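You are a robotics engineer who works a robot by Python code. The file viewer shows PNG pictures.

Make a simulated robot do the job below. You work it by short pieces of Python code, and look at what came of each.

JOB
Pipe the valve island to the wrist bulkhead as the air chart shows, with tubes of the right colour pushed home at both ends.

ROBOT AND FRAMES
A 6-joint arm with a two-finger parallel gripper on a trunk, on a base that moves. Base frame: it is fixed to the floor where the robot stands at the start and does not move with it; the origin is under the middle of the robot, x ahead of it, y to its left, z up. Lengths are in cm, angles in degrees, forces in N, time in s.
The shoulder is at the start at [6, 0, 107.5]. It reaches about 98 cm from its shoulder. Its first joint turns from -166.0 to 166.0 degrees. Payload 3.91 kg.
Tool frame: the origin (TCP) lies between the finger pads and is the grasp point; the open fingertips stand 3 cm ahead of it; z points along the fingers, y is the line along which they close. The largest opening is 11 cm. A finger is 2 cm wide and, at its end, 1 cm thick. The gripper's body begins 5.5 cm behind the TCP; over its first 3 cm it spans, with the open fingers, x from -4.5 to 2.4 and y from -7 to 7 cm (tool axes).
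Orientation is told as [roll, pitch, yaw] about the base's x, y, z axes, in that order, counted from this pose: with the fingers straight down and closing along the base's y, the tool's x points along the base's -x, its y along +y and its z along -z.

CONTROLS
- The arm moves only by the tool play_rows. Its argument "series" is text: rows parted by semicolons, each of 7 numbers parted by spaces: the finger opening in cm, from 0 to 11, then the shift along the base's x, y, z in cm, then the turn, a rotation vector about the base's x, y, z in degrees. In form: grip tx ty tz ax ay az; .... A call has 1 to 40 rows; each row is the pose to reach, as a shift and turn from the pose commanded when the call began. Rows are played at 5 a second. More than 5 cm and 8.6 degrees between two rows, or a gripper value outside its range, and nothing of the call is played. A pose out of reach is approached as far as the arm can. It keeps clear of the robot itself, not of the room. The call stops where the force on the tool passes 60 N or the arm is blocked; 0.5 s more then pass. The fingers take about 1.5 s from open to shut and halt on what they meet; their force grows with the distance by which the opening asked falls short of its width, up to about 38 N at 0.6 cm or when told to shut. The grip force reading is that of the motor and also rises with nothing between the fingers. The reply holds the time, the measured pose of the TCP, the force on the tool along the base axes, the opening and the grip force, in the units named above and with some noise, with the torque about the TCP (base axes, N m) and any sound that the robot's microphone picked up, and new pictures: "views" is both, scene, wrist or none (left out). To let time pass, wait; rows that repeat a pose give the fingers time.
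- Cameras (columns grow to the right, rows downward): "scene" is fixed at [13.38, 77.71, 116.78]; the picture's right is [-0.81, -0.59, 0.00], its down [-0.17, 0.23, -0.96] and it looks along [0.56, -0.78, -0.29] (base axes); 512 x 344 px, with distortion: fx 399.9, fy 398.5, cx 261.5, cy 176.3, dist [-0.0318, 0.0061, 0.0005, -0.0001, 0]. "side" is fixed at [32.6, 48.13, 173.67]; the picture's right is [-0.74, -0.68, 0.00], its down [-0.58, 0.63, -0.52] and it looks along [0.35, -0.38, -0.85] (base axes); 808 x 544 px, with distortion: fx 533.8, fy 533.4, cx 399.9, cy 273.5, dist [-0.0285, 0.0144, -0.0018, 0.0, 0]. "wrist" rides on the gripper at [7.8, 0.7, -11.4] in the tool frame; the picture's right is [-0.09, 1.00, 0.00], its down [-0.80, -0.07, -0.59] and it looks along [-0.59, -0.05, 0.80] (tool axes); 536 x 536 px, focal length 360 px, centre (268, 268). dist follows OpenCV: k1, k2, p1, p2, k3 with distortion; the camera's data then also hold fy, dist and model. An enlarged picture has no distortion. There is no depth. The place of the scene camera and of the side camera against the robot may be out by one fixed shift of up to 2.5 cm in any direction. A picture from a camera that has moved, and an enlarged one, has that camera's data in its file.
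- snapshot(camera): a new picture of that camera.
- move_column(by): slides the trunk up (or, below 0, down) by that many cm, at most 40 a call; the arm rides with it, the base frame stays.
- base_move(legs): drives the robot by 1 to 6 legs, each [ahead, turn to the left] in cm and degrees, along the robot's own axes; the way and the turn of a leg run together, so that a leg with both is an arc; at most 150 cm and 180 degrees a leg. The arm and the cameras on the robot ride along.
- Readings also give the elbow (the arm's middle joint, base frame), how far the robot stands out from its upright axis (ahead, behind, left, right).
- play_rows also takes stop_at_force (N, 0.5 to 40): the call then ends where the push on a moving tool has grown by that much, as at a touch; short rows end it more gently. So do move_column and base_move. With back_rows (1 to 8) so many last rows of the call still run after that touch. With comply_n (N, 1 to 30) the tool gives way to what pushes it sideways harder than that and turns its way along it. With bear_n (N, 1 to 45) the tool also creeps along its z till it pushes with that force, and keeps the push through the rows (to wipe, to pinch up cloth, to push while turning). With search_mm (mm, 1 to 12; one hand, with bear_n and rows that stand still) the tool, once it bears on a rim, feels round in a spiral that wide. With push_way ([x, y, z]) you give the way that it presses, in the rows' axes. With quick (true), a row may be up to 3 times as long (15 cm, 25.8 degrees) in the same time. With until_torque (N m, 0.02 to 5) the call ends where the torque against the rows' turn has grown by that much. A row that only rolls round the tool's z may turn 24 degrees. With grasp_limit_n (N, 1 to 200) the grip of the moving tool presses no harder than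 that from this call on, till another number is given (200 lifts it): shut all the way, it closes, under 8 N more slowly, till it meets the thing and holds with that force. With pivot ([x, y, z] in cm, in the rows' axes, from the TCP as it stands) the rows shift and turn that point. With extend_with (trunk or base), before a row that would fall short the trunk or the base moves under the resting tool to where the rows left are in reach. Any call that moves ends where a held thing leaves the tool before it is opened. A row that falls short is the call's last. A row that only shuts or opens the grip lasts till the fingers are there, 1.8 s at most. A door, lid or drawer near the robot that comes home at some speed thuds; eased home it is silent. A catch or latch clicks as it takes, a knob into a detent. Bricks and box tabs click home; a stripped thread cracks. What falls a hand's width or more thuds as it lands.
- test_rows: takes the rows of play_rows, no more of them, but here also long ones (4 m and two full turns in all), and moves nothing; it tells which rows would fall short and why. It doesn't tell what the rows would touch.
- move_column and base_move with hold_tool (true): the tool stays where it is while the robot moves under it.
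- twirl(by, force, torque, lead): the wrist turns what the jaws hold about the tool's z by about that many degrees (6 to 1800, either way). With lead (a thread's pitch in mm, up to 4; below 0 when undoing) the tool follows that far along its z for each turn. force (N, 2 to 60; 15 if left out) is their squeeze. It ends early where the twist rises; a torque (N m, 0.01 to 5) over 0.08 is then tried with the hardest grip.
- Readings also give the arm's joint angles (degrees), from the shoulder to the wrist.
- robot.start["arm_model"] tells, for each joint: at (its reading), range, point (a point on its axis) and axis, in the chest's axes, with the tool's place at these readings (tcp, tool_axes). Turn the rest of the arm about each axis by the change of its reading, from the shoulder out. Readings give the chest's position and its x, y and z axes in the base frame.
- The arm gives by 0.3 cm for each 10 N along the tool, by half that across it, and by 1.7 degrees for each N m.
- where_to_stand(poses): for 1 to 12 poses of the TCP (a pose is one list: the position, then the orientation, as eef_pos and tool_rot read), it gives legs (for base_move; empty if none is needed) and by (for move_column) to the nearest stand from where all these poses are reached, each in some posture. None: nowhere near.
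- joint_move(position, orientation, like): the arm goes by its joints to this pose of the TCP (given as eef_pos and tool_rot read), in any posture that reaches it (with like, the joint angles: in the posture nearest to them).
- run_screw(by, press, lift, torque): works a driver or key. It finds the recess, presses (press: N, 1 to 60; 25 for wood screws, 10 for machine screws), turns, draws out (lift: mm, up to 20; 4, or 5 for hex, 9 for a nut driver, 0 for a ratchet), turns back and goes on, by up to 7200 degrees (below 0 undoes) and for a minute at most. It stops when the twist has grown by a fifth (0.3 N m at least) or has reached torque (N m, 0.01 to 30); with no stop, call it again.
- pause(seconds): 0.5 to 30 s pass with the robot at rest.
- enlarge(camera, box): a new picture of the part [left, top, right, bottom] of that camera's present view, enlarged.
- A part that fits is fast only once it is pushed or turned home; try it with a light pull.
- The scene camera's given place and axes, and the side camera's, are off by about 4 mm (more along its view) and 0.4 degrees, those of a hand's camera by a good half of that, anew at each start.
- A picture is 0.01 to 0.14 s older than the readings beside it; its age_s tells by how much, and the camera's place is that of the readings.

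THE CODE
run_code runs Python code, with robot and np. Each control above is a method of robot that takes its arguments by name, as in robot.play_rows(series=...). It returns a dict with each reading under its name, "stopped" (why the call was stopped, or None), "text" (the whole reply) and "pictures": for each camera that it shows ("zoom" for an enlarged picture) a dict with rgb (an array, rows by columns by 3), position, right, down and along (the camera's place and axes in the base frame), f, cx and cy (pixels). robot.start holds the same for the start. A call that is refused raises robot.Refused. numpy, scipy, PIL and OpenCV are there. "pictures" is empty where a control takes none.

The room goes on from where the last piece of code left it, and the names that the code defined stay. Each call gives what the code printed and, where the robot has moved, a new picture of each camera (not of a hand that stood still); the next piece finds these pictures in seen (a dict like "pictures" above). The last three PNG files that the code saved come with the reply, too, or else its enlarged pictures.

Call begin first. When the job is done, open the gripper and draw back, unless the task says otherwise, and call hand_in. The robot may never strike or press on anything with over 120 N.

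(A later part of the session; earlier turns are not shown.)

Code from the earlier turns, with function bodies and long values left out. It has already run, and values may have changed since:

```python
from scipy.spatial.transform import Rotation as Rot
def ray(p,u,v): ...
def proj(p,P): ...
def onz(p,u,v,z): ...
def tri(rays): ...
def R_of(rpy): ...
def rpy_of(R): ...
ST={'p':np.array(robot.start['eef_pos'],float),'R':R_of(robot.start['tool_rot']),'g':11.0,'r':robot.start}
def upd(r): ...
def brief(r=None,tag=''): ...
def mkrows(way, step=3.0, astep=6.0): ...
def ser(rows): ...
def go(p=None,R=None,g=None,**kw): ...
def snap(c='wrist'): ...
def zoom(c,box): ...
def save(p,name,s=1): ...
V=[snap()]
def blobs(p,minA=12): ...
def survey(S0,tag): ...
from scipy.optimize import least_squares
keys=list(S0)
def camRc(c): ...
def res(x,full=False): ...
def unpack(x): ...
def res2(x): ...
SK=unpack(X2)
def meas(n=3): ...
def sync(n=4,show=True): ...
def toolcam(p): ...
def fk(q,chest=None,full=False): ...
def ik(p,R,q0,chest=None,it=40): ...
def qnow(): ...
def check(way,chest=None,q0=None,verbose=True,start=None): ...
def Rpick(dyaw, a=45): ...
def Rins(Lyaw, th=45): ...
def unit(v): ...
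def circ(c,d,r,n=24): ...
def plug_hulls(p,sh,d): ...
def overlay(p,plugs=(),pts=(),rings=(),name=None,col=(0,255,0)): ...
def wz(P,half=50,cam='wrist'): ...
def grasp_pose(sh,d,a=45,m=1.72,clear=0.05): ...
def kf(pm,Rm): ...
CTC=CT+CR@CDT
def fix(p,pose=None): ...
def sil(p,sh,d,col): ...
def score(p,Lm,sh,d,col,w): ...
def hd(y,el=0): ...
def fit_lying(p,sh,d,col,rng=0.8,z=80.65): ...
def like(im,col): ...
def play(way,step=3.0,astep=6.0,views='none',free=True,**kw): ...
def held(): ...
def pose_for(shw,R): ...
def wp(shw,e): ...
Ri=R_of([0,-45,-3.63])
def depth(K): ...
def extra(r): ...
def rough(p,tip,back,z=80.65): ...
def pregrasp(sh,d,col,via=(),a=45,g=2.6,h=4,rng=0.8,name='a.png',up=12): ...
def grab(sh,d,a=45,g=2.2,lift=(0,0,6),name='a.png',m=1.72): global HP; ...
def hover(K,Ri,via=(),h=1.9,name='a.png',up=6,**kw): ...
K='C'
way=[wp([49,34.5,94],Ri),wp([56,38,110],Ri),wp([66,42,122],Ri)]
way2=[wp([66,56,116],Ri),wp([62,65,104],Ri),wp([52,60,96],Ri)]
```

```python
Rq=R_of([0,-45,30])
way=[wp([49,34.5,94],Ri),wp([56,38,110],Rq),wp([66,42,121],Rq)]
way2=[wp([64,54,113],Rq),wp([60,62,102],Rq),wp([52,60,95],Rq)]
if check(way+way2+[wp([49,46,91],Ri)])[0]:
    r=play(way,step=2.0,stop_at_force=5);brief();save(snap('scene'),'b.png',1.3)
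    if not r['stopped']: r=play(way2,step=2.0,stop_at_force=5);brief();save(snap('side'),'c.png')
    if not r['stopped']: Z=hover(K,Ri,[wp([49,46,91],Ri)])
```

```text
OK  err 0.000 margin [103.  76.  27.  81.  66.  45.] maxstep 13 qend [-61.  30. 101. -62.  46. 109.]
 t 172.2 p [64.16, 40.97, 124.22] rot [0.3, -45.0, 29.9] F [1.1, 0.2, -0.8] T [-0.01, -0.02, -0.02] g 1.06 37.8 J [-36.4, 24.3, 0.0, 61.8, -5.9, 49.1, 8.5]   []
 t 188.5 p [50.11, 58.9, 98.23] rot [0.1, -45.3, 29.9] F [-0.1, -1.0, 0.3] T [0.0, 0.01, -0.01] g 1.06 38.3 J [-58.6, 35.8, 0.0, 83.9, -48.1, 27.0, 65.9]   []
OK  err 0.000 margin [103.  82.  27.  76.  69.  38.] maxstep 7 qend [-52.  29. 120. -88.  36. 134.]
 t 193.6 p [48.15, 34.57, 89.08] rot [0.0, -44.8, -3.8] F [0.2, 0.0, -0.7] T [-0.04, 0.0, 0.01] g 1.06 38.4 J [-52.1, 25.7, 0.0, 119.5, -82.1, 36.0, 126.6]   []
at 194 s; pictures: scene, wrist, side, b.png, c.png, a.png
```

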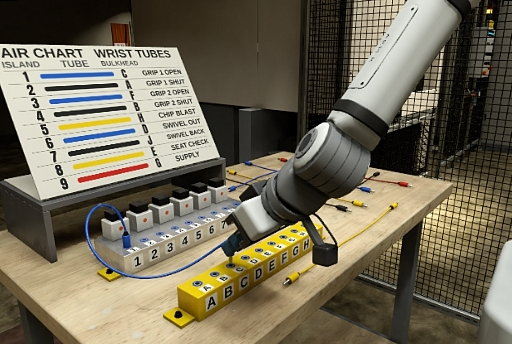

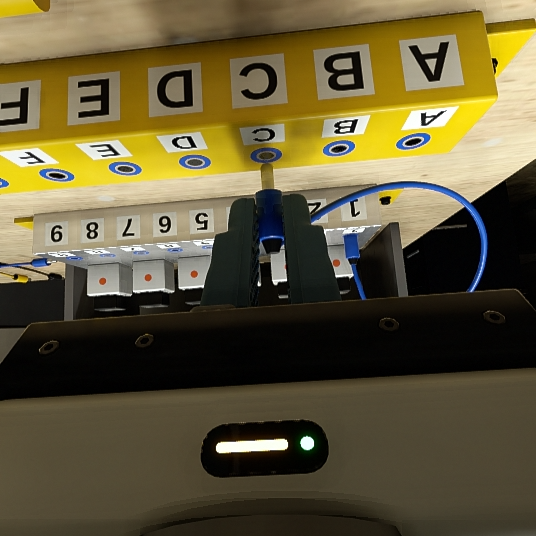

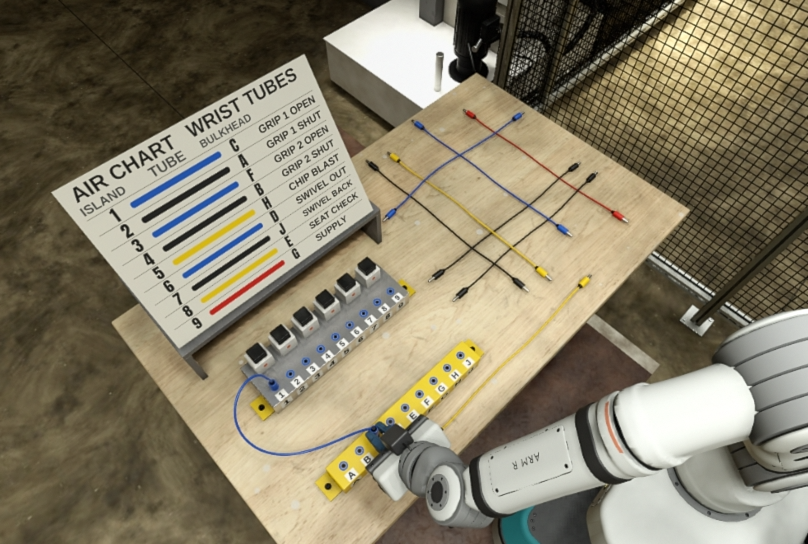

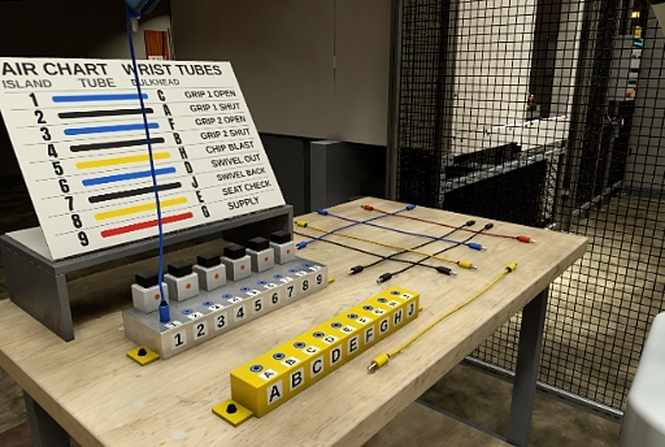

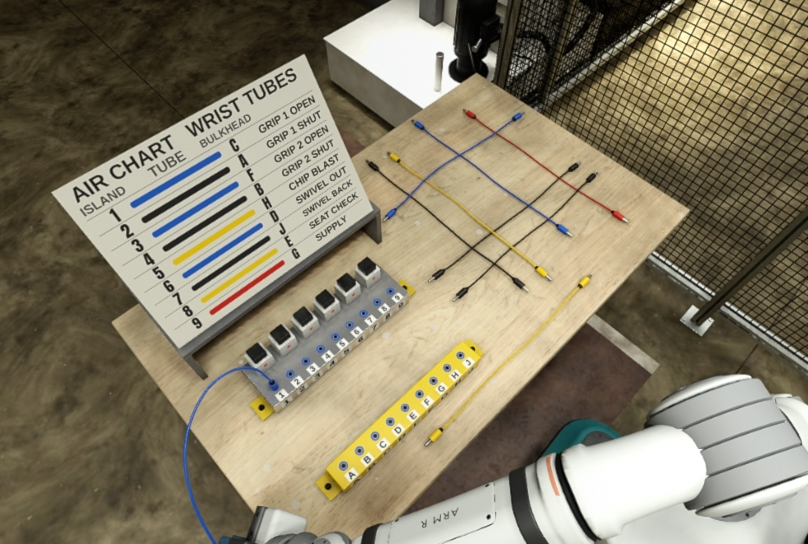

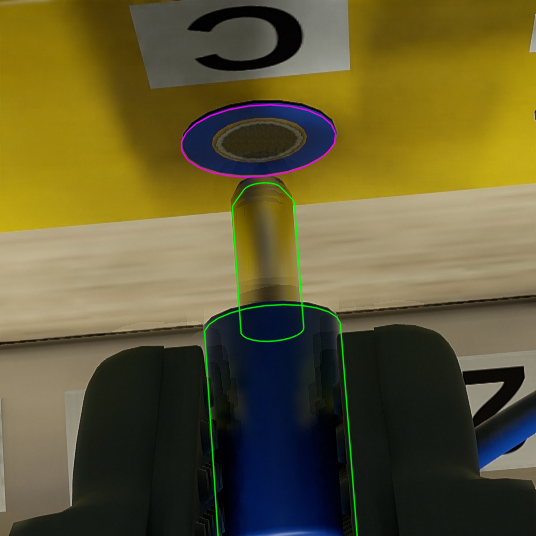

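```python
DN=np.array([0,0,-1.])
def push(K,Ri,off=(0,0,0),name='a.png'):
    T=SK[K]+np.array(off,float);snapd=False
    def st(h,**kw):
        nonlocal snapd
        r=go(pose_for(T+[0,0,h],Ri),free=False,**kw);e=extra(r);snapd|=any('snap' in x for x in e)
        print(' %.2f'%h,depth(K),r['wrist_force'],r['stopped'] and 'STOP',e);return r
    r=st(0.8,step=0.15,stop_at_force=6)
    if depth(K)[2]>1.2 or np.hypot(*r['wrist_force'][:2])>5:
        print('NOT IN');st(1.9,step=0.5);return False
    for h in [0.2,-0.3,-0.7,-1.0]:
        r=st(h,step=0.15)
        if r['stopped'] or r['wrist_force'][2]>24: break
    dz=depth(K)[2]
    if dz>0.12:
        print('NOT HOME',snapd);st(dz-0.1,step=0.3)
    else:
        st(dz+0.28,step=0.3);d2=depth(K)[2];st(dz-0.7,step=0.3);st(dz-0.05,step=0.3)
        print('snap',snapd,'moved in pull %.2f'%(d2-dz))
    Z=wz(SK[K]+[0,0,1],45);overlay(Z,[held()],rings=[SK[K]],name=name)
    return dz<=0.12
def release(K,name='a.png',back=3.0,g=2.0):
    R=ST['R'];go(g=g,free=False);go(g=g,free=False)
    r=go(ST['p']-R[:,2]*back,step=0.7,stop_at_force=4)
    if r['stopped']: brief();raise Exception('stopped')
    Z=wz(SK[K]+[0,0,1.2],45);overlay(Z,[(SK[K]-[0,0,0.05],DN)],name=name)
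    r=go(ST['p']+[0,0,12]-R[:,2]*2,step=1.5,stop_at_force=4);brief()
    if r['stopped']: raise Exception('stopped')
if push(K,Ri): release(K,'b.png')
```

```text
0.80 [0.04 0.09 1.1 ] [-0.5, -0.3, 3.7] None []
 0.20 [0.   0.06 0.55] [0.7, -0.3, 7.6] None []
 -0.30 [-0.03  0.05  0.24] [-0.1, -0.5, 10.0] None ['heard: snap']
 -0.70 [-0.02  0.09  0.08] [2.4, 0.7, 14.2] None []
 -1.00 [-0.01  0.09  0.07] [1.9, -1.6, 23.3] None []
 0.35 [0.11 0.13 0.01] [0.3, 0.8, -6.8] None []
 -0.63 [-0.11  0.04 -0.01] [0.6, 0.2, 12.6] None []
 0.02 [-0.1   0.05 -0.02] [-1.1, -0.2, 0.2] None []
snap True moved in pull -0.06
 t 210.8 p [44.62, 34.84, 102.77] rot [0.0, -44.7, -3.8] F [-0.5, -1.1, 0.2] T [0.0, -0.01, 0.02] g 1.97 0.1 J [-56.0, 10.5, 0.0, 115.7, -59.2, 45.1, 100.4]   []
at 211 s; pictures: scene, wrist, side, a.png, b.png
```

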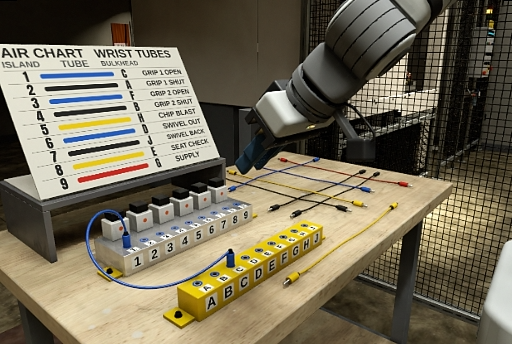

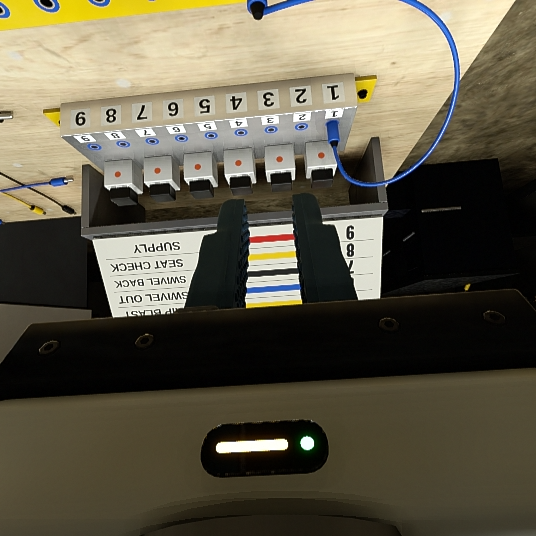

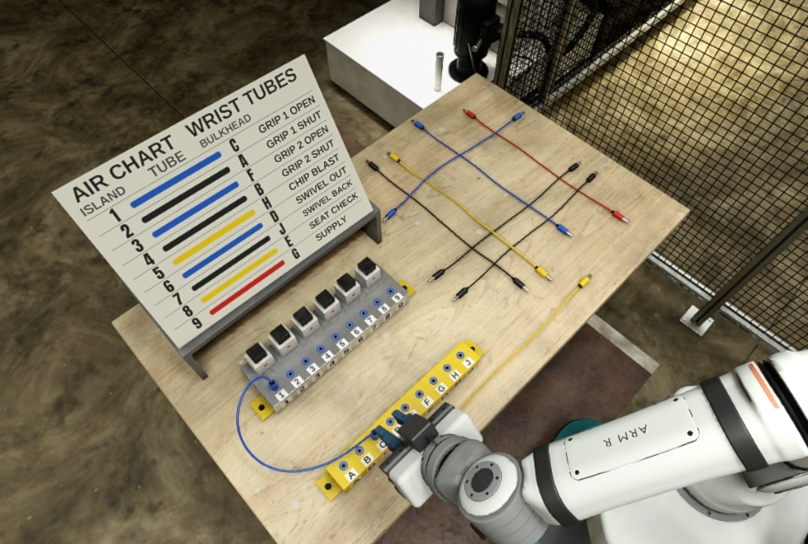

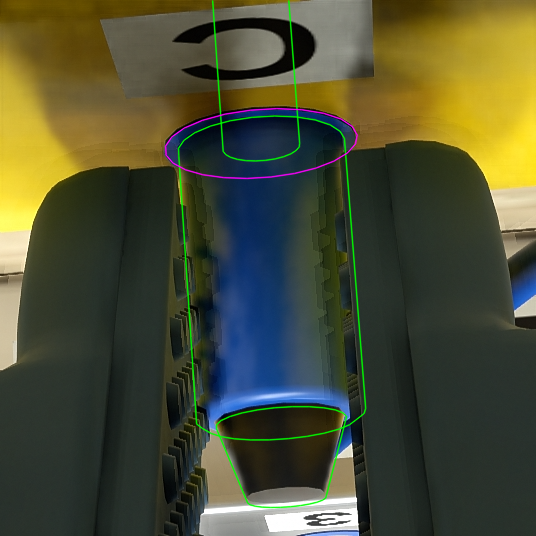

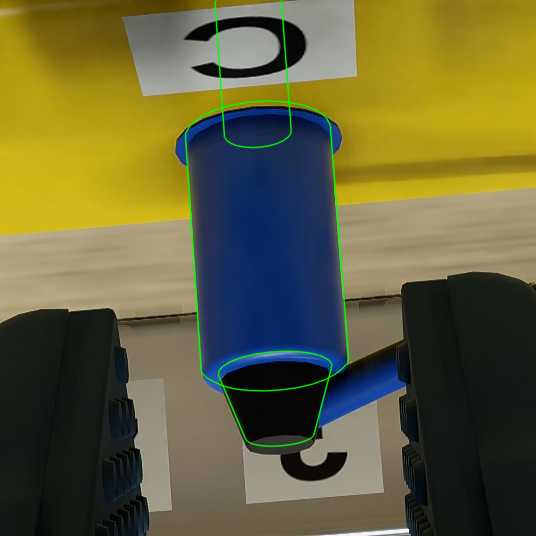

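```python
way=[([54,36,103],R_of([0,10,0]),6)]
if check(way)[0]: play(way)
Z=wz([53,38,84],90);overlay(Z,rings=[SK['A'],SK['B']],name='a.png')
way=[([58,-18,112],R_of([0,0,0]),11)]
if check(way)[0]: play(way)
P1=fix(snap());save(P1,'b.png',1.5)
way=[([72,-18,112],R_of([0,0,0]),11)]
if check(way)[0]: play(way)
P2=fix(snap());save(P2,'c.png',1.5)
```

```text
OK  err 0.000 margin [108.  83.  31. 105.  30.  72.] maxstep 8 qend [-35.  35.  68.   6.  85.  34.]
OK  err 0.000 margin [129.  83.  59. 158.  30. 138.] maxstep 2 qend [ 19.  21.  76.   0.  83. -19.]
OK  err 0.000 margin [145.  67.  22. 164.  10. 153.] maxstep 15 qend [ 15.  51.  24.   0. 105. -15.]
at 219 s; pictures: scene, wrist, side, a.png, b.png, c.png
```

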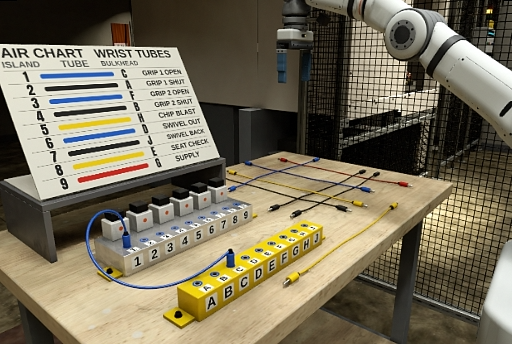

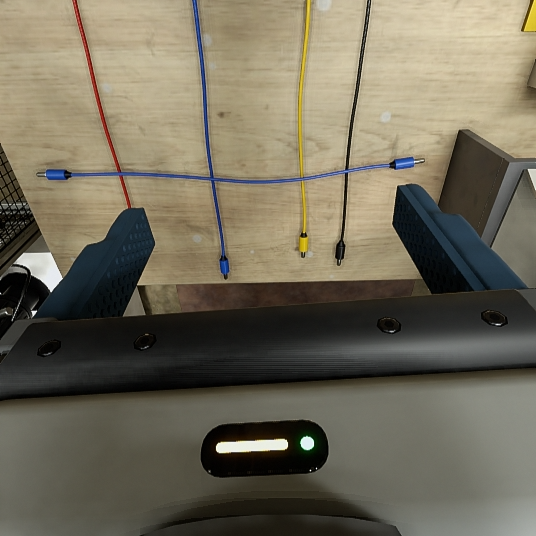

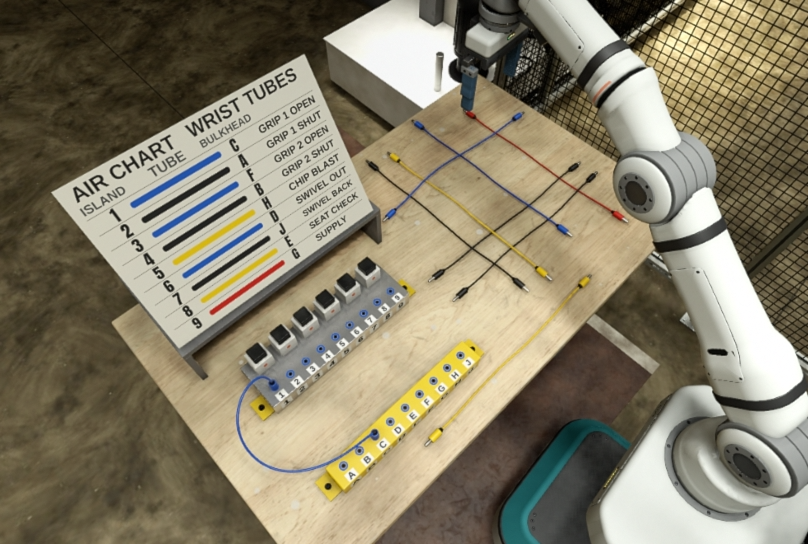

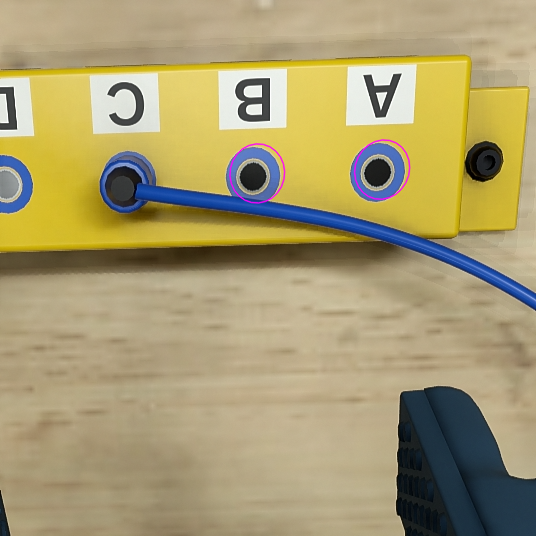

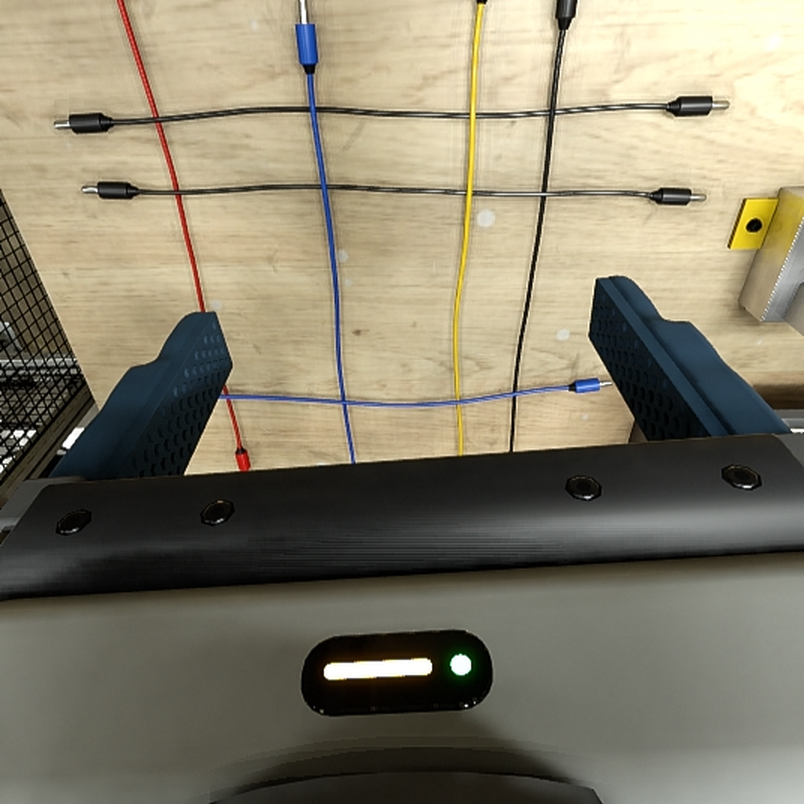

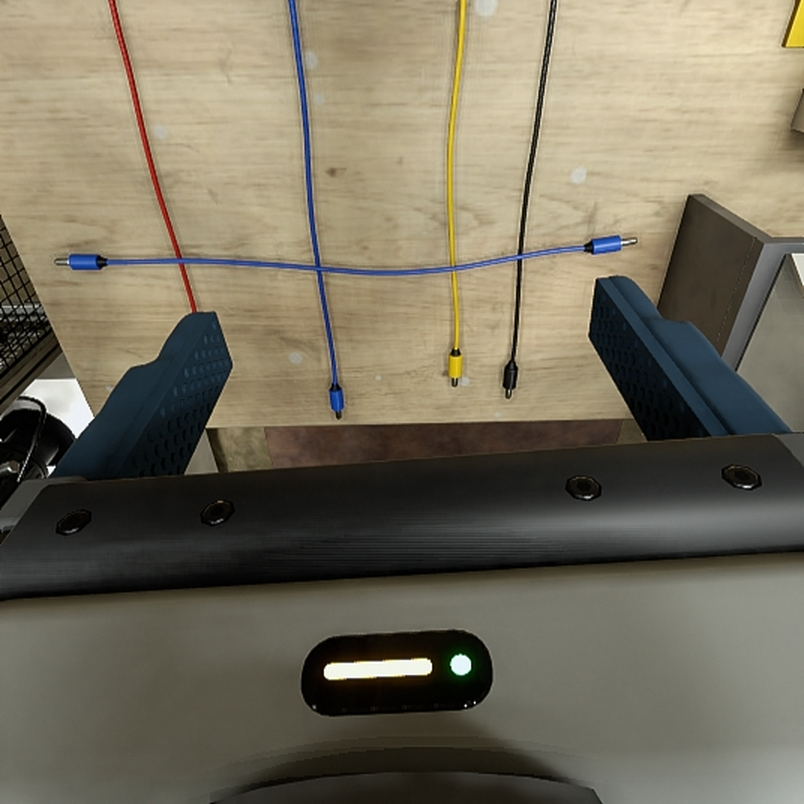

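```python
Rv=R_of([0,0,-3.63]);A=SK['A']
way=[([52,20,104],Rv,0.3),(A+[-1,0,10],Rv,0.3)]
if check(way)[0]: play(way)
r=go(A+[-1,0,3.25],step=1.0,stop_at_force=3);brief()
r=go(A+[3.5,0,3.25],step=0.5,stop_at_force=3);brief()
r=go(A+[4.5,0,1.0],step=0.5,stop_at_force=3);brief()
Z2=wz(A+[5,0,0],45,'scene');save(Z2,'b.png',1.3)
r=go(A+[3.7,0,3.5],step=0.5,stop_at_force=3)
r=go(A+[2.5,0,10],step=1,stop_at_force=3)
go([54,36,103],R_of([0,10,0]),6);robot.pause(seconds=2)
Z=wz([53,38,84],90);overlay(Z,rings=[SK['A'],SK['B']],name='a.png')
```

```text
OK  err 0.000 margin [121.  67.  23. 164.  11. 125.] maxstep 11 qend [-43.  34.  83.   0.  62.  47.]
 t 227.2 p [49.65, 41.28, 87.19] rot [0.0, 0.0, -3.6] F [0.4, 0.7, 0.3] T [0.0, 0.03, 0.0] g 0.24 0.1 J [-43.4, 38.5, 0.0, 87.4, 0.0, 54.2, 47.0]   []
 t 229.6 p [54.23, 41.32, 87.34] rot [-0.1, 0.1, -3.6] F [0.4, 0.9, -0.2] T [0.02, -0.02, -0.03] g 0.24 0.0 J [-40.6, 43.0, 0.0, 79.0, 0.0, 58.1, 44.1]   []
 t 231.1 p [55.18, 41.19, 85.22] rot [0.0, 0.0, -3.6] F [-0.6, -0.1, -0.3] T [-0.01, 0.0, 0.01] g 0.24 0.0 J [-39.9, 45.5, 0.0, 77.9, 0.0, 56.6, 43.5]   []
at 239 s; pictures: scene, wrist, side, b.png, a.png
```

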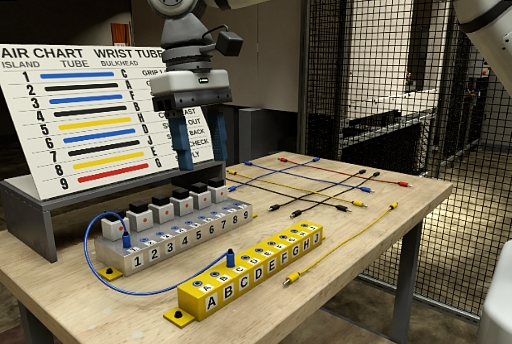

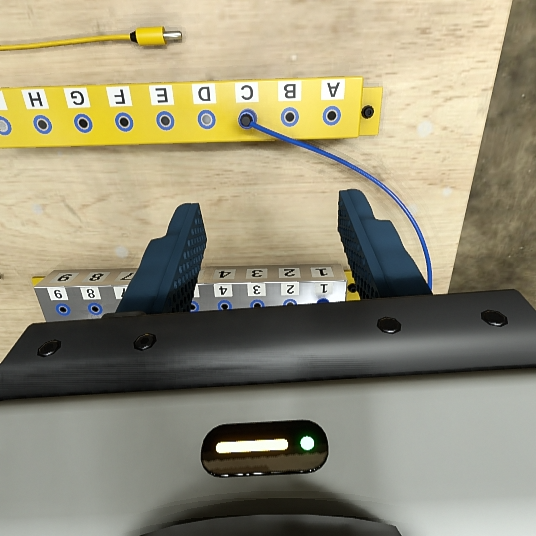

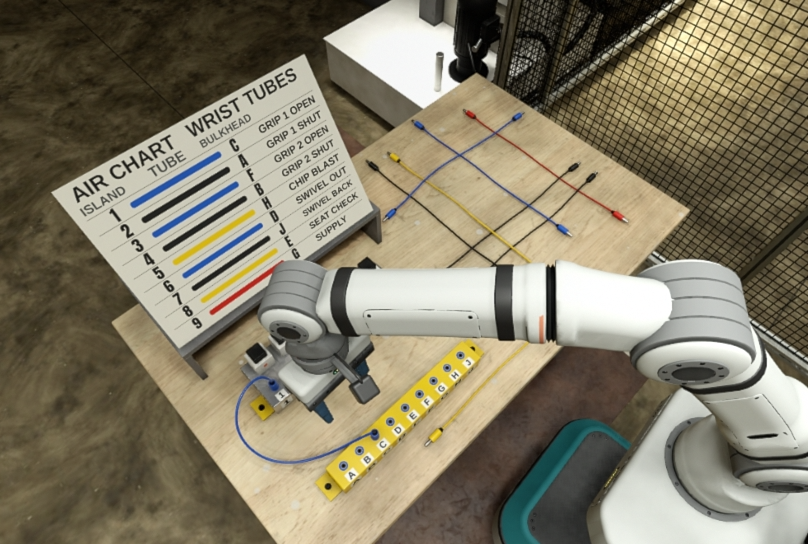

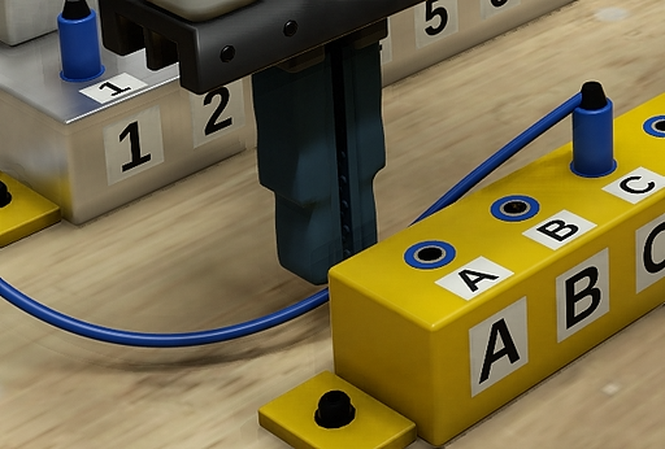

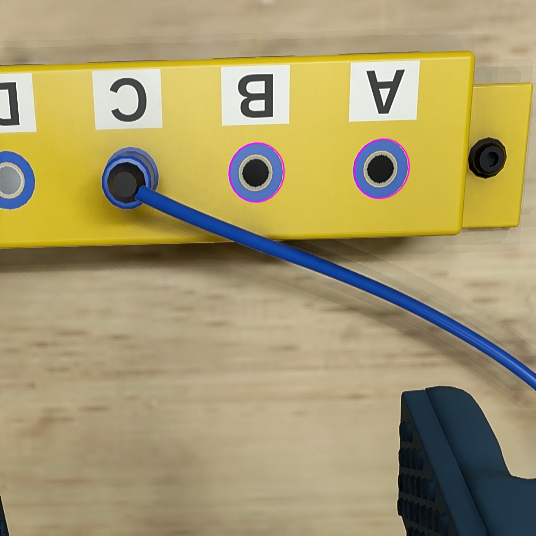

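```python
LP={}
for n,p,t,b in [('k1+',P1,(730,104),(667,106)),('k1-',P1,(54,125),(114,122)),('k2+',P1,(707,197),(652,195)),('k2-',P1,(82,190),(138,190)),('b3+',P2,(637,240),(585,248)),('b3-',P2,(54,261),(107,263)),('b2far',P2,(338,418),(335,383)),('y2far',P2,(455,387),(456,348)),('k3far',P2,(508,398),(512,360))]:
    LP[n]=rough(p,np.array(t)/1.5,np.array(b)/1.5);print(n,*LP[n])
v0=fix(V[0],toolcam(V[0]))
for n,t,b in [('r-near',(262,115),(269,178)),('b2near',(424,198),(424,254)),('y2near',(584,144),(573,203)),('k3near',(651,163),(639,221)),('y1-',(495,72),(560,68))]:
    LP[n]=rough(v0,np.array(t)/1.5,np.array(b)/1.5);print(n,*LP[n])
way=[([55,5,106],R_of([0,0,0]),11),([57,-11,98],R_of([0,0,0]),11)]
if check(way)[0]: play(way)
za=zoom('wrist',[160,60,360,260]);save(za,'a.png')
go([57,-29,98]);zb=zoom('wrist',[140,40,400,300]);save(zb,'b.png')
save(zoom('side',[385,125,510,210]),'c.png')
```

```text
k1+ [57.83  3.86 80.65] [0.06 1.   0.  ]
k1- [ 54.86 -41.28  80.65] [-0.05 -1.    0.  ]
k2+ [64.12  3.79 80.65] [0.13 0.99 0.  ]
k2- [ 59.43 -41.26  80.65] [-0.09 -1.    0.  ]
b3+ [81.33 -1.05 80.65] [-0.07  1.    0.  ]
b3- [ 78.7  -46.04  80.65] [-0.13 -0.99  0.  ]
b2far [ 95.64 -26.62  80.65] [ 1.   -0.09  0.  ]
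y2far [ 92.95 -14.78  80.65] [ 1.   -0.06  0.  ]
k3far [94.77 -9.62 80.65] [ 1.   -0.06  0.  ]
r-near [ 43.74 -34.96  80.65] [-0.99  0.12  0.  ]
b2near [ 50.52 -23.87  80.65] [-1.    0.07  0.  ]
y2near [ 47.8  -12.02  80.65] [-1.   0.1  0. ]
k3near [49.6  -6.84 80.65] [-1.    0.04  0.  ]
y1- [ 41.34 -16.99  80.65] [-0.04 -1.    0.  ]
OK  err 0.000 margin [129.  83.  48. 158.  30. 138.] maxstep 3 qend [ 12.  21.  98.   0.  61. -12.]
at 244 s; pictures: scene, wrist, side, a.png, b.png, c.png
```

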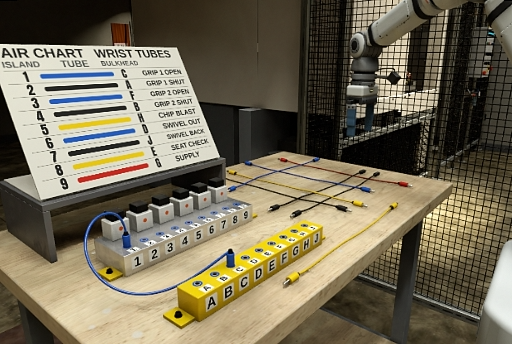

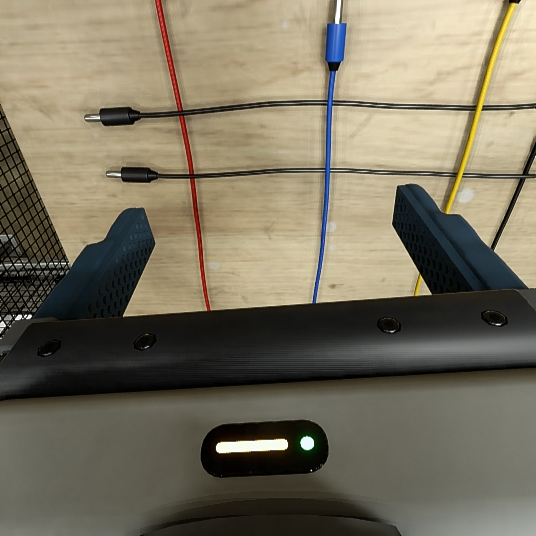

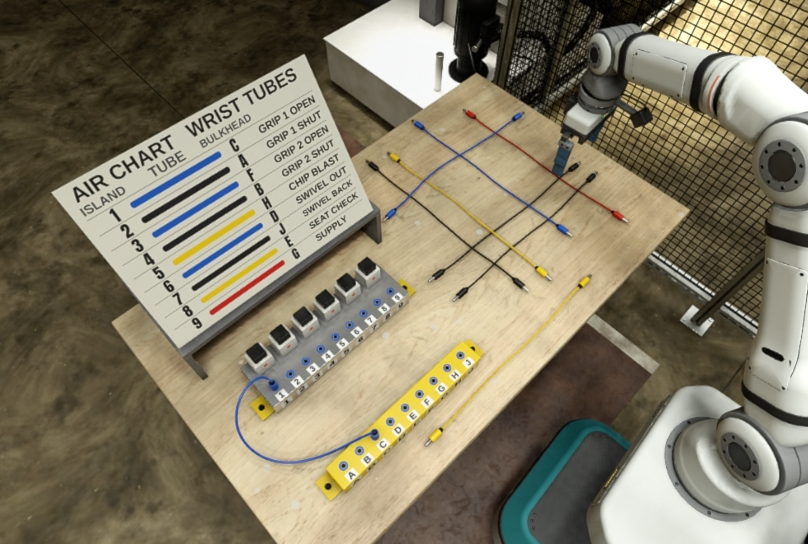

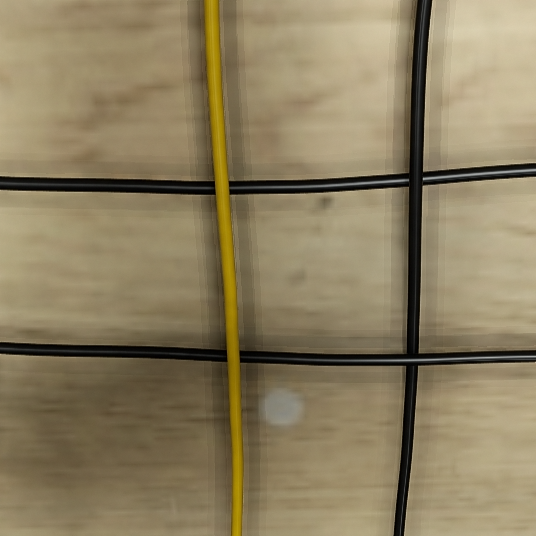

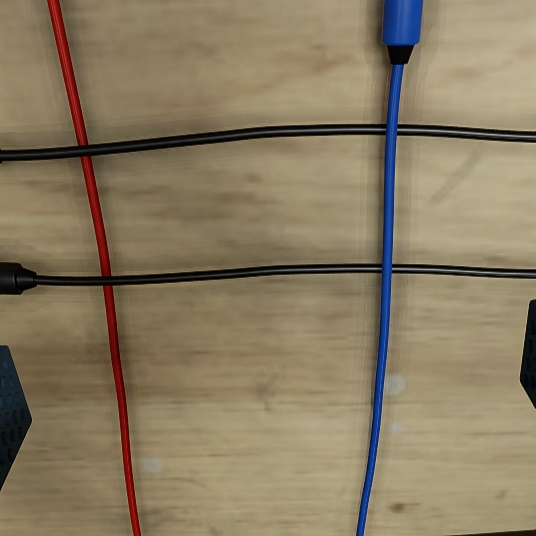

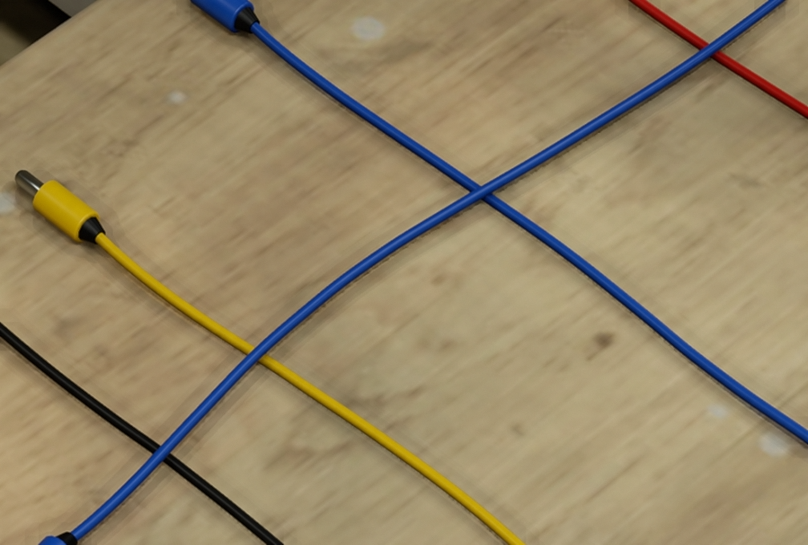

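```python
def resync(r):
    upd(r);ST['n']=1;ST['nr']=1
    p,R=toolcam(snap());kf(p,R)
go([55,-10,102])
r=robot.base_move(legs=[[7,0]]);resync(r);print(r['text'])
sh,d=LP['b3+']
sh,d,sc=pregrasp(sh,d,'blue',via=[([72,-10,100],R_of([0,10,-45]),None)],up=9)
```

```text
time_s: 247.6
eef_pos: [61.98, -9.94, 101.96]
tool_rot: [0.1, 0.1, 0.1]
wrist_force: [0.1, 0.4, -0.3]
ft_torque: [0.02, -0.01, 0.0]
grip_width: 11.03
grip_force: 0.1
joint angles: [11.5, 16.2, 0.0, 99.1, 0.0, 64.7, -11.6]
elbow: [27.55, -2.78, 134.96]
trunk travel left (down, up): [-40.0, 21.0]
robot x, y, heading: [7.0, 0.1, 0.1]
stands out: [59.7, 26.0, 26.3, 26.3]
chest position: [7.05, -0.04, 97.43]
chest axes: [[1.0, 0.0001, -0.0005], [-0.0001, 1.0, 0.0], [0.0005, 0.0, 1.0]]
OK  err 0.000 margin [149.  54.  48. 122.  26. 109.] maxstep 4 qend [15. 64. 55. 42. 82. 57.]
fit [81.19 -1.19 80.65] [-0.07  1.    0.  ] score 0.70 moved [-0.14 -0.14  0.  ]
at 252 s; pictures: scene, wrist, side, a.png
```

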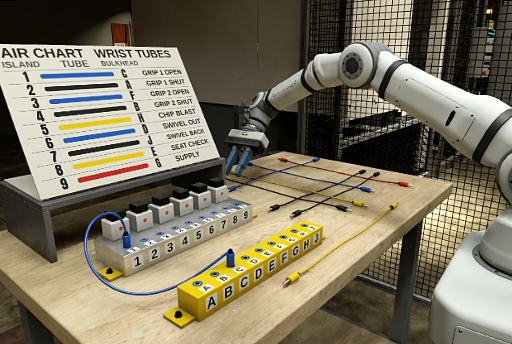

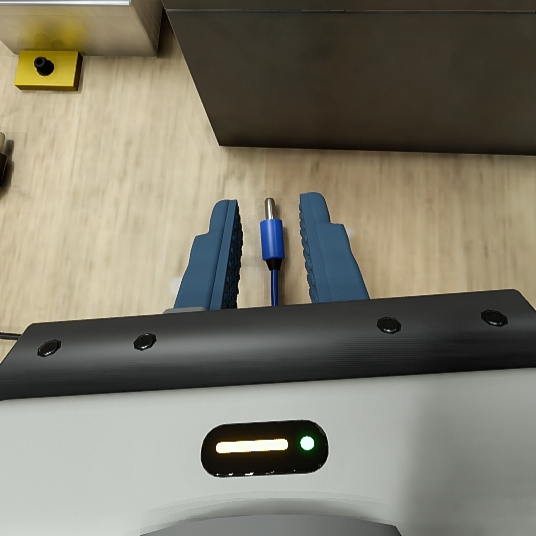

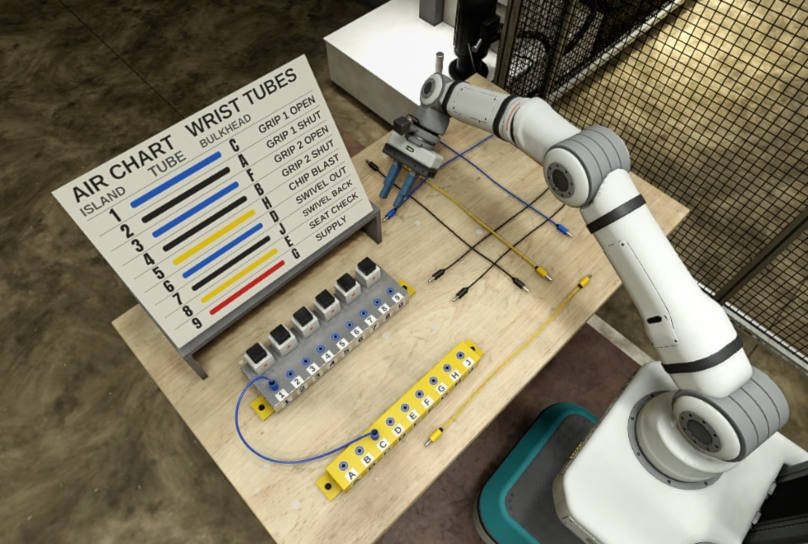

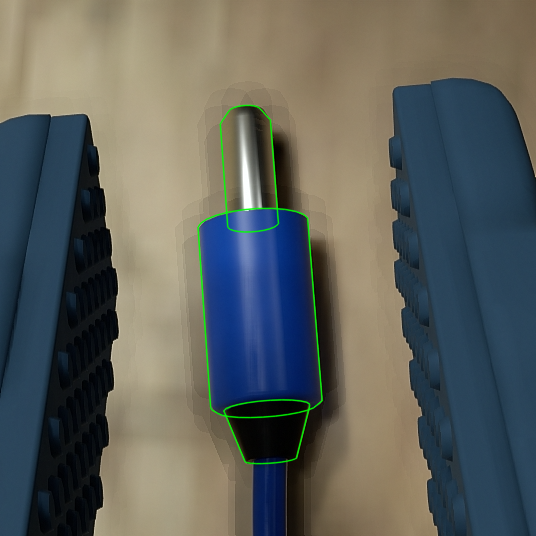

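```python
Z=grab(sh,d,lift=(-1,-2,8))
way=[wp([76,-8,98],[0,10,-70]),wp([72,-14,104],[0,-45,-20])]
if check(way)[0]: play(way,step=2.0);brief()
```

```text
grip 1.15 38.0 [1.1, -0.5, 0.2]
lifted 1.15 [-0.1, -0.1, 0.0] None (array([0.68, 0.  , 3.81]), array([0.71, 0.  , 0.71]))
OK  err 0.000 margin [147.  61.  37. 123.  27. 112.] maxstep 4 qend [ 11.   9. 110. -22.  17.  28.]
 t 263.8 p [69.76, -13.25, 107.03] rot [-0.1, -45.2, -19.9] F [0.0, 0.4, -0.2] T [0.0, 0.01, -0.02] g 1.15 37.9 J [10.8, 8.7, 0.0, 110.7, -23.1, 17.1, 28.8]   []
at 264 s; pictures: scene, wrist, side, a.png
```

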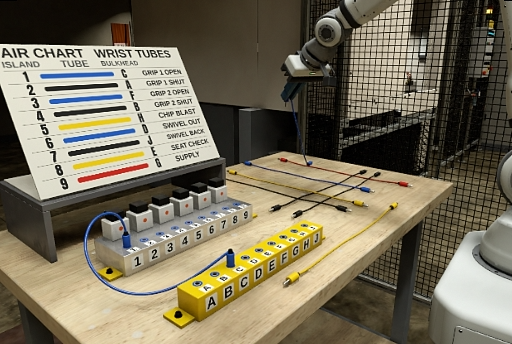

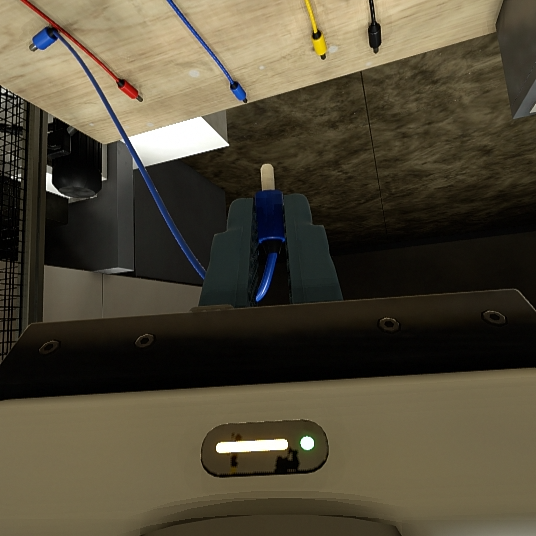

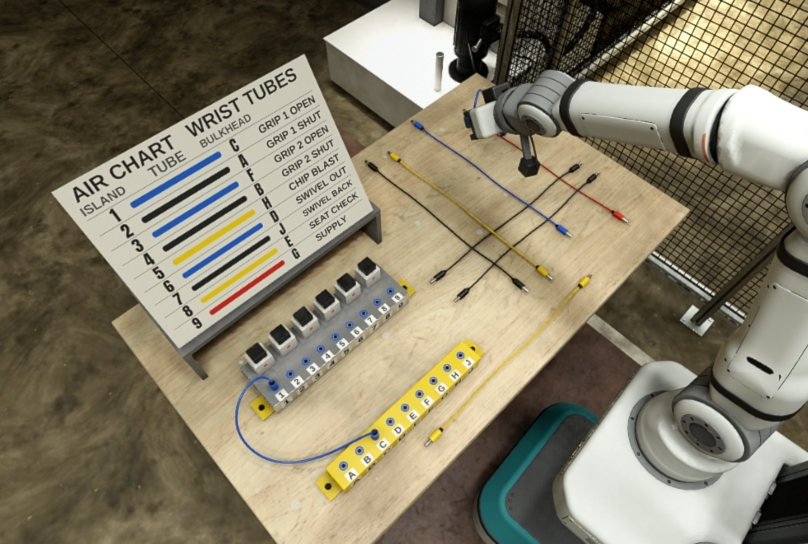

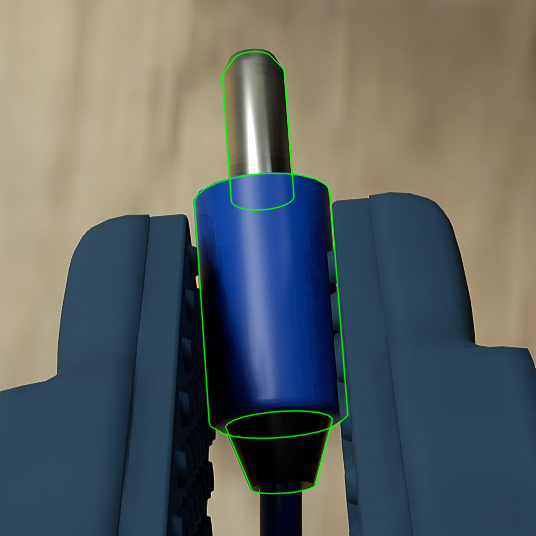

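```python
Rq=R_of([0,-45,-35])
way=[wp([72,-22,114],Rq),wp([70,-22,123],Rq),wp([60,-8,123],Rq),wp([47,8,123],Rq)]
if check(way)[0]: play(way,step=2.0);robot.pause(seconds=3);brief()
```

```text
OK  err 0.000 margin [123.  64.  36. 120.  34.  93.] maxstep 4 qend [-41. -20. 109. -44.  81.  79.]
 t 270.9 p [45.0, 9.17, 126.14] rot [0.3, -45.2, -35.2] F [0.1, -0.3, -0.6] T [0.02, 0.01, 0.01] g 1.15 38.0 J [-41.1, -20.0, 0.0, 109.3, -44.2, 80.6, 79.7]   []
at 274 s; pictures: scene, wrist, side
```

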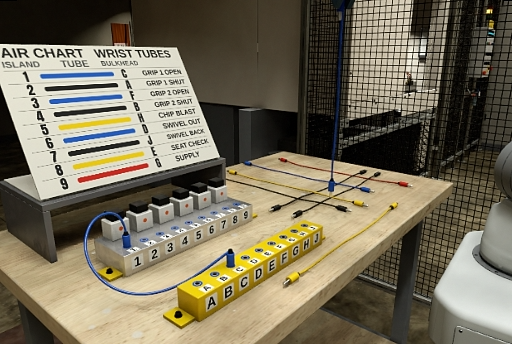

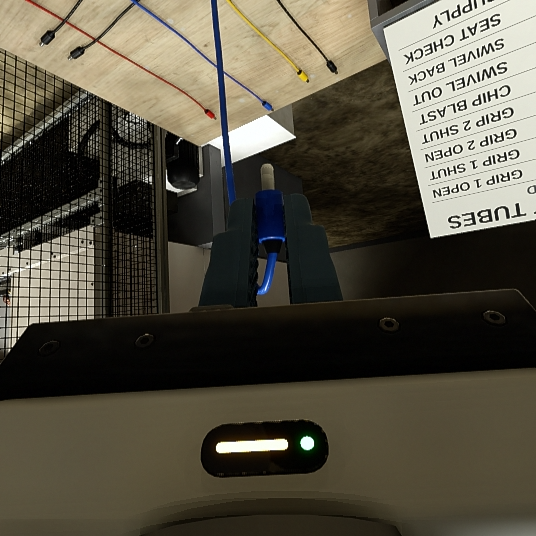

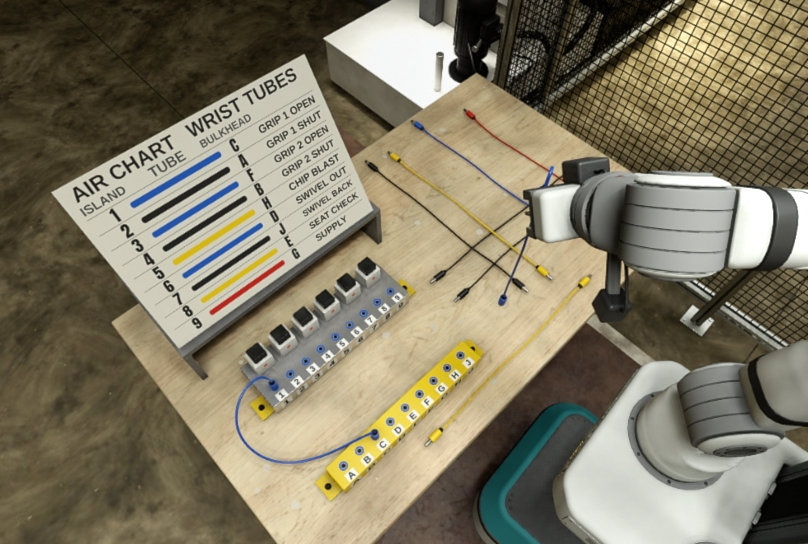

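```python
FC={}
def calib_fixed(cam,boxes,extra_pts):
    p=snap(cam);obs=[]
    for b in boxes:
        z=zoom(cam,b)
        for (u,v,w,h) in blobs(z,60): obs.append(((u-z['cx'])/z['f'],(v-z['cy'])/z['f']))
    return p,np.array(obs)
ps,os_=calib_fixed('side',[[260,320,370,400],[320,275,420,355],[330,400,430,480],[390,340,490,420]],[])
pc,oc=calib_fixed('scene',[[110,215,190,268],[170,190,250,243],[185,245,265,298],[245,210,325,263]],[])
print(len(os_),len(oc))
def npx(p,P,dt,dR):
    Rc=camRc(p)@dR;q=(np.atleast_2d(P)-(p['position']+dt))@Rc;return q[:,:2]/q[:,2:]
def nrm(p,u,v):
    o,d=ray(p,u,v);q=camRc(p).T@d;return q[:2]/q[2]
SKa=np.array([SK[k] for k in keys])
sh0=np.array([-0.9,0.6,-0.3])
ex={'side':[(LP['r-near'][0]+1.4*LP['r-near'][1],(629,221)),(LP['b2far'][0]-1.1*LP['b2far'][1],(418.5,125))],'scene':[(LP['r-near'][0]+1.4*LP['r-near'][1],(412,186))]}
for cam,p,o in [('side',ps,os_),('scene',pc,oc)]:
    x=np.r_[sh0,0,0,0]
    for it in range(3):
        pr=npx(p,SKa,x[:3],Rot.from_rotvec(np.radians(x[3:])).as_matrix());idx=[np.argmin(np.linalg.norm(pr-q,axis=1)) for q in o]
        def f(x):
            dR=Rot.from_rotvec(np.radians(x[3:])).as_matrix()
            return np.r_[((npx(p,SKa[idx],x[:3],dR)-o)*p['f']/0.2).ravel(),np.concatenate([(npx(p,P,x[:3],dR)[0]-nrm(p,*uv))*p['f']/1.0 for P,uv in ex[cam]]),x[:3]/2,x[3:]/0.5]
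        s=least_squares(f,x,loss='soft_l1');x=s.x
    print(cam,x,np.std(s.fun),[keys[i] for i in idx]);FC[cam]=(x[:3].copy(),Rot.from_rotvec(np.radians(x[3:])).as_matrix())
def ff(p,cam):
    q=dict(p);q['position']=p['position']+FC[cam][0];q['right'],q['down'],q['along']=(camRc(p)@FC[cam][1]).T;return q
def wz(P,half=50,cam='wrist'):
    F=(lambda p:fix(p)) if cam=='wrist' else (lambda p:ff(p,cam))
    p=F(snap(cam));c=proj(p,P);H,W=p['rgb'].shape[:2];hw=half*W/H
    l=np.clip(c[0]-hw,0,W-2*hw);t=np.clip(c[1]-half,0,H-2*half)
    return F(zoom(cam,[l,t,l+2*hw,t+2*half]))
SD,SC=ff(ps,'side'),ff(pc,'scene')
print('hanging plug',tri([ray(SD,503,300),ray(SC,331.5,187)]))
save(SD,'a.png')
```

```text
20 18
side [-0.45 -0.2  -1.45 -0.31 -0.03  0.09] 0.4176430877051645 ['2', '3', '4', '5', '6', '4', '5', '6', '7', '8', '9', 'A', 'B', 'D', 'E', 'E', 'F', 'G', 'H', 'J']
scene [ 0.19 -1.12 -1.55  0.22 -0.24 -0.4 ] 0.24470919141878156 ['2', '3', '4', '4', '5', '6', '7', '8', '9', 'A', 'B', 'D', 'E', 'E', 'F', 'G', 'H', 'J']
hanging plug (array([49.1 ,  2.62, 88.85]), [0.021226925290894885, 0.021226925290893726])
at 275 s; pictures: a.png
```

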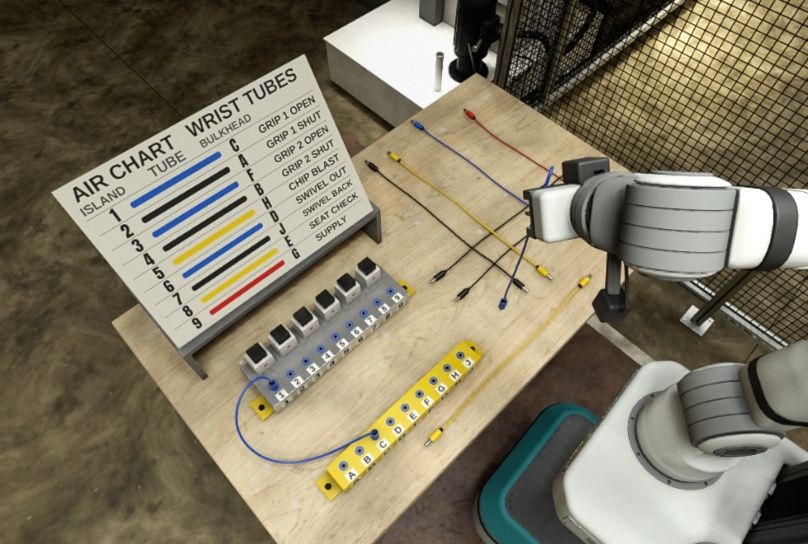

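```python
K='3'
way=[wp([49,5.4,117.2],Rq)]
if check(way)[0]: play(way,step=1.0);robot.pause(seconds=1.5)
way=[wp([54,12,114],R_of([0,-45,-28])),wp([60,20,108],R_of([0,-45,-20])),wp([64,27,99.5],R_of([0,-45,-10])),wp(SK[K]+[-0.5,-0.5,6],Ri)]
if check(way+[wp(SK[K],Ri)])[0]: play(way,step=1.5);brief()
cp=ST['p']+ST['R']@CTC;print(cp)
Z=wz(cp+[0,0,-2],30,'scene');overlay(Z,pts=[cp,cp+[0,0,-1],cp+[0,0,-2],cp+[0,0,-3]],name='a.png')
```

```text
OK  err 0.000 margin [123.  64.  29. 119.  34.  91.] maxstep 3 qend [-34. -20. 118. -45.  69.  81.]
OK  err 0.000 margin [122.  64.  29.  80.  46.  53.] maxstep 3 qend [-42.  35. 107. -84.  30. 119.]
 t 286.0 p [65.76, 33.09, 93.13] rot [0.1, -45.3, -3.6] F [-0.4, 0.5, -0.4] T [-0.01, 0.0, 0.02] g 1.15 38.2 J [-41.7, 28.1, 0.0, 106.8, -74.1, 31.7, 107.0]   []
[51.88 34.33 95.89]
at 286 s; pictures: scene, wrist, side, a.png
```

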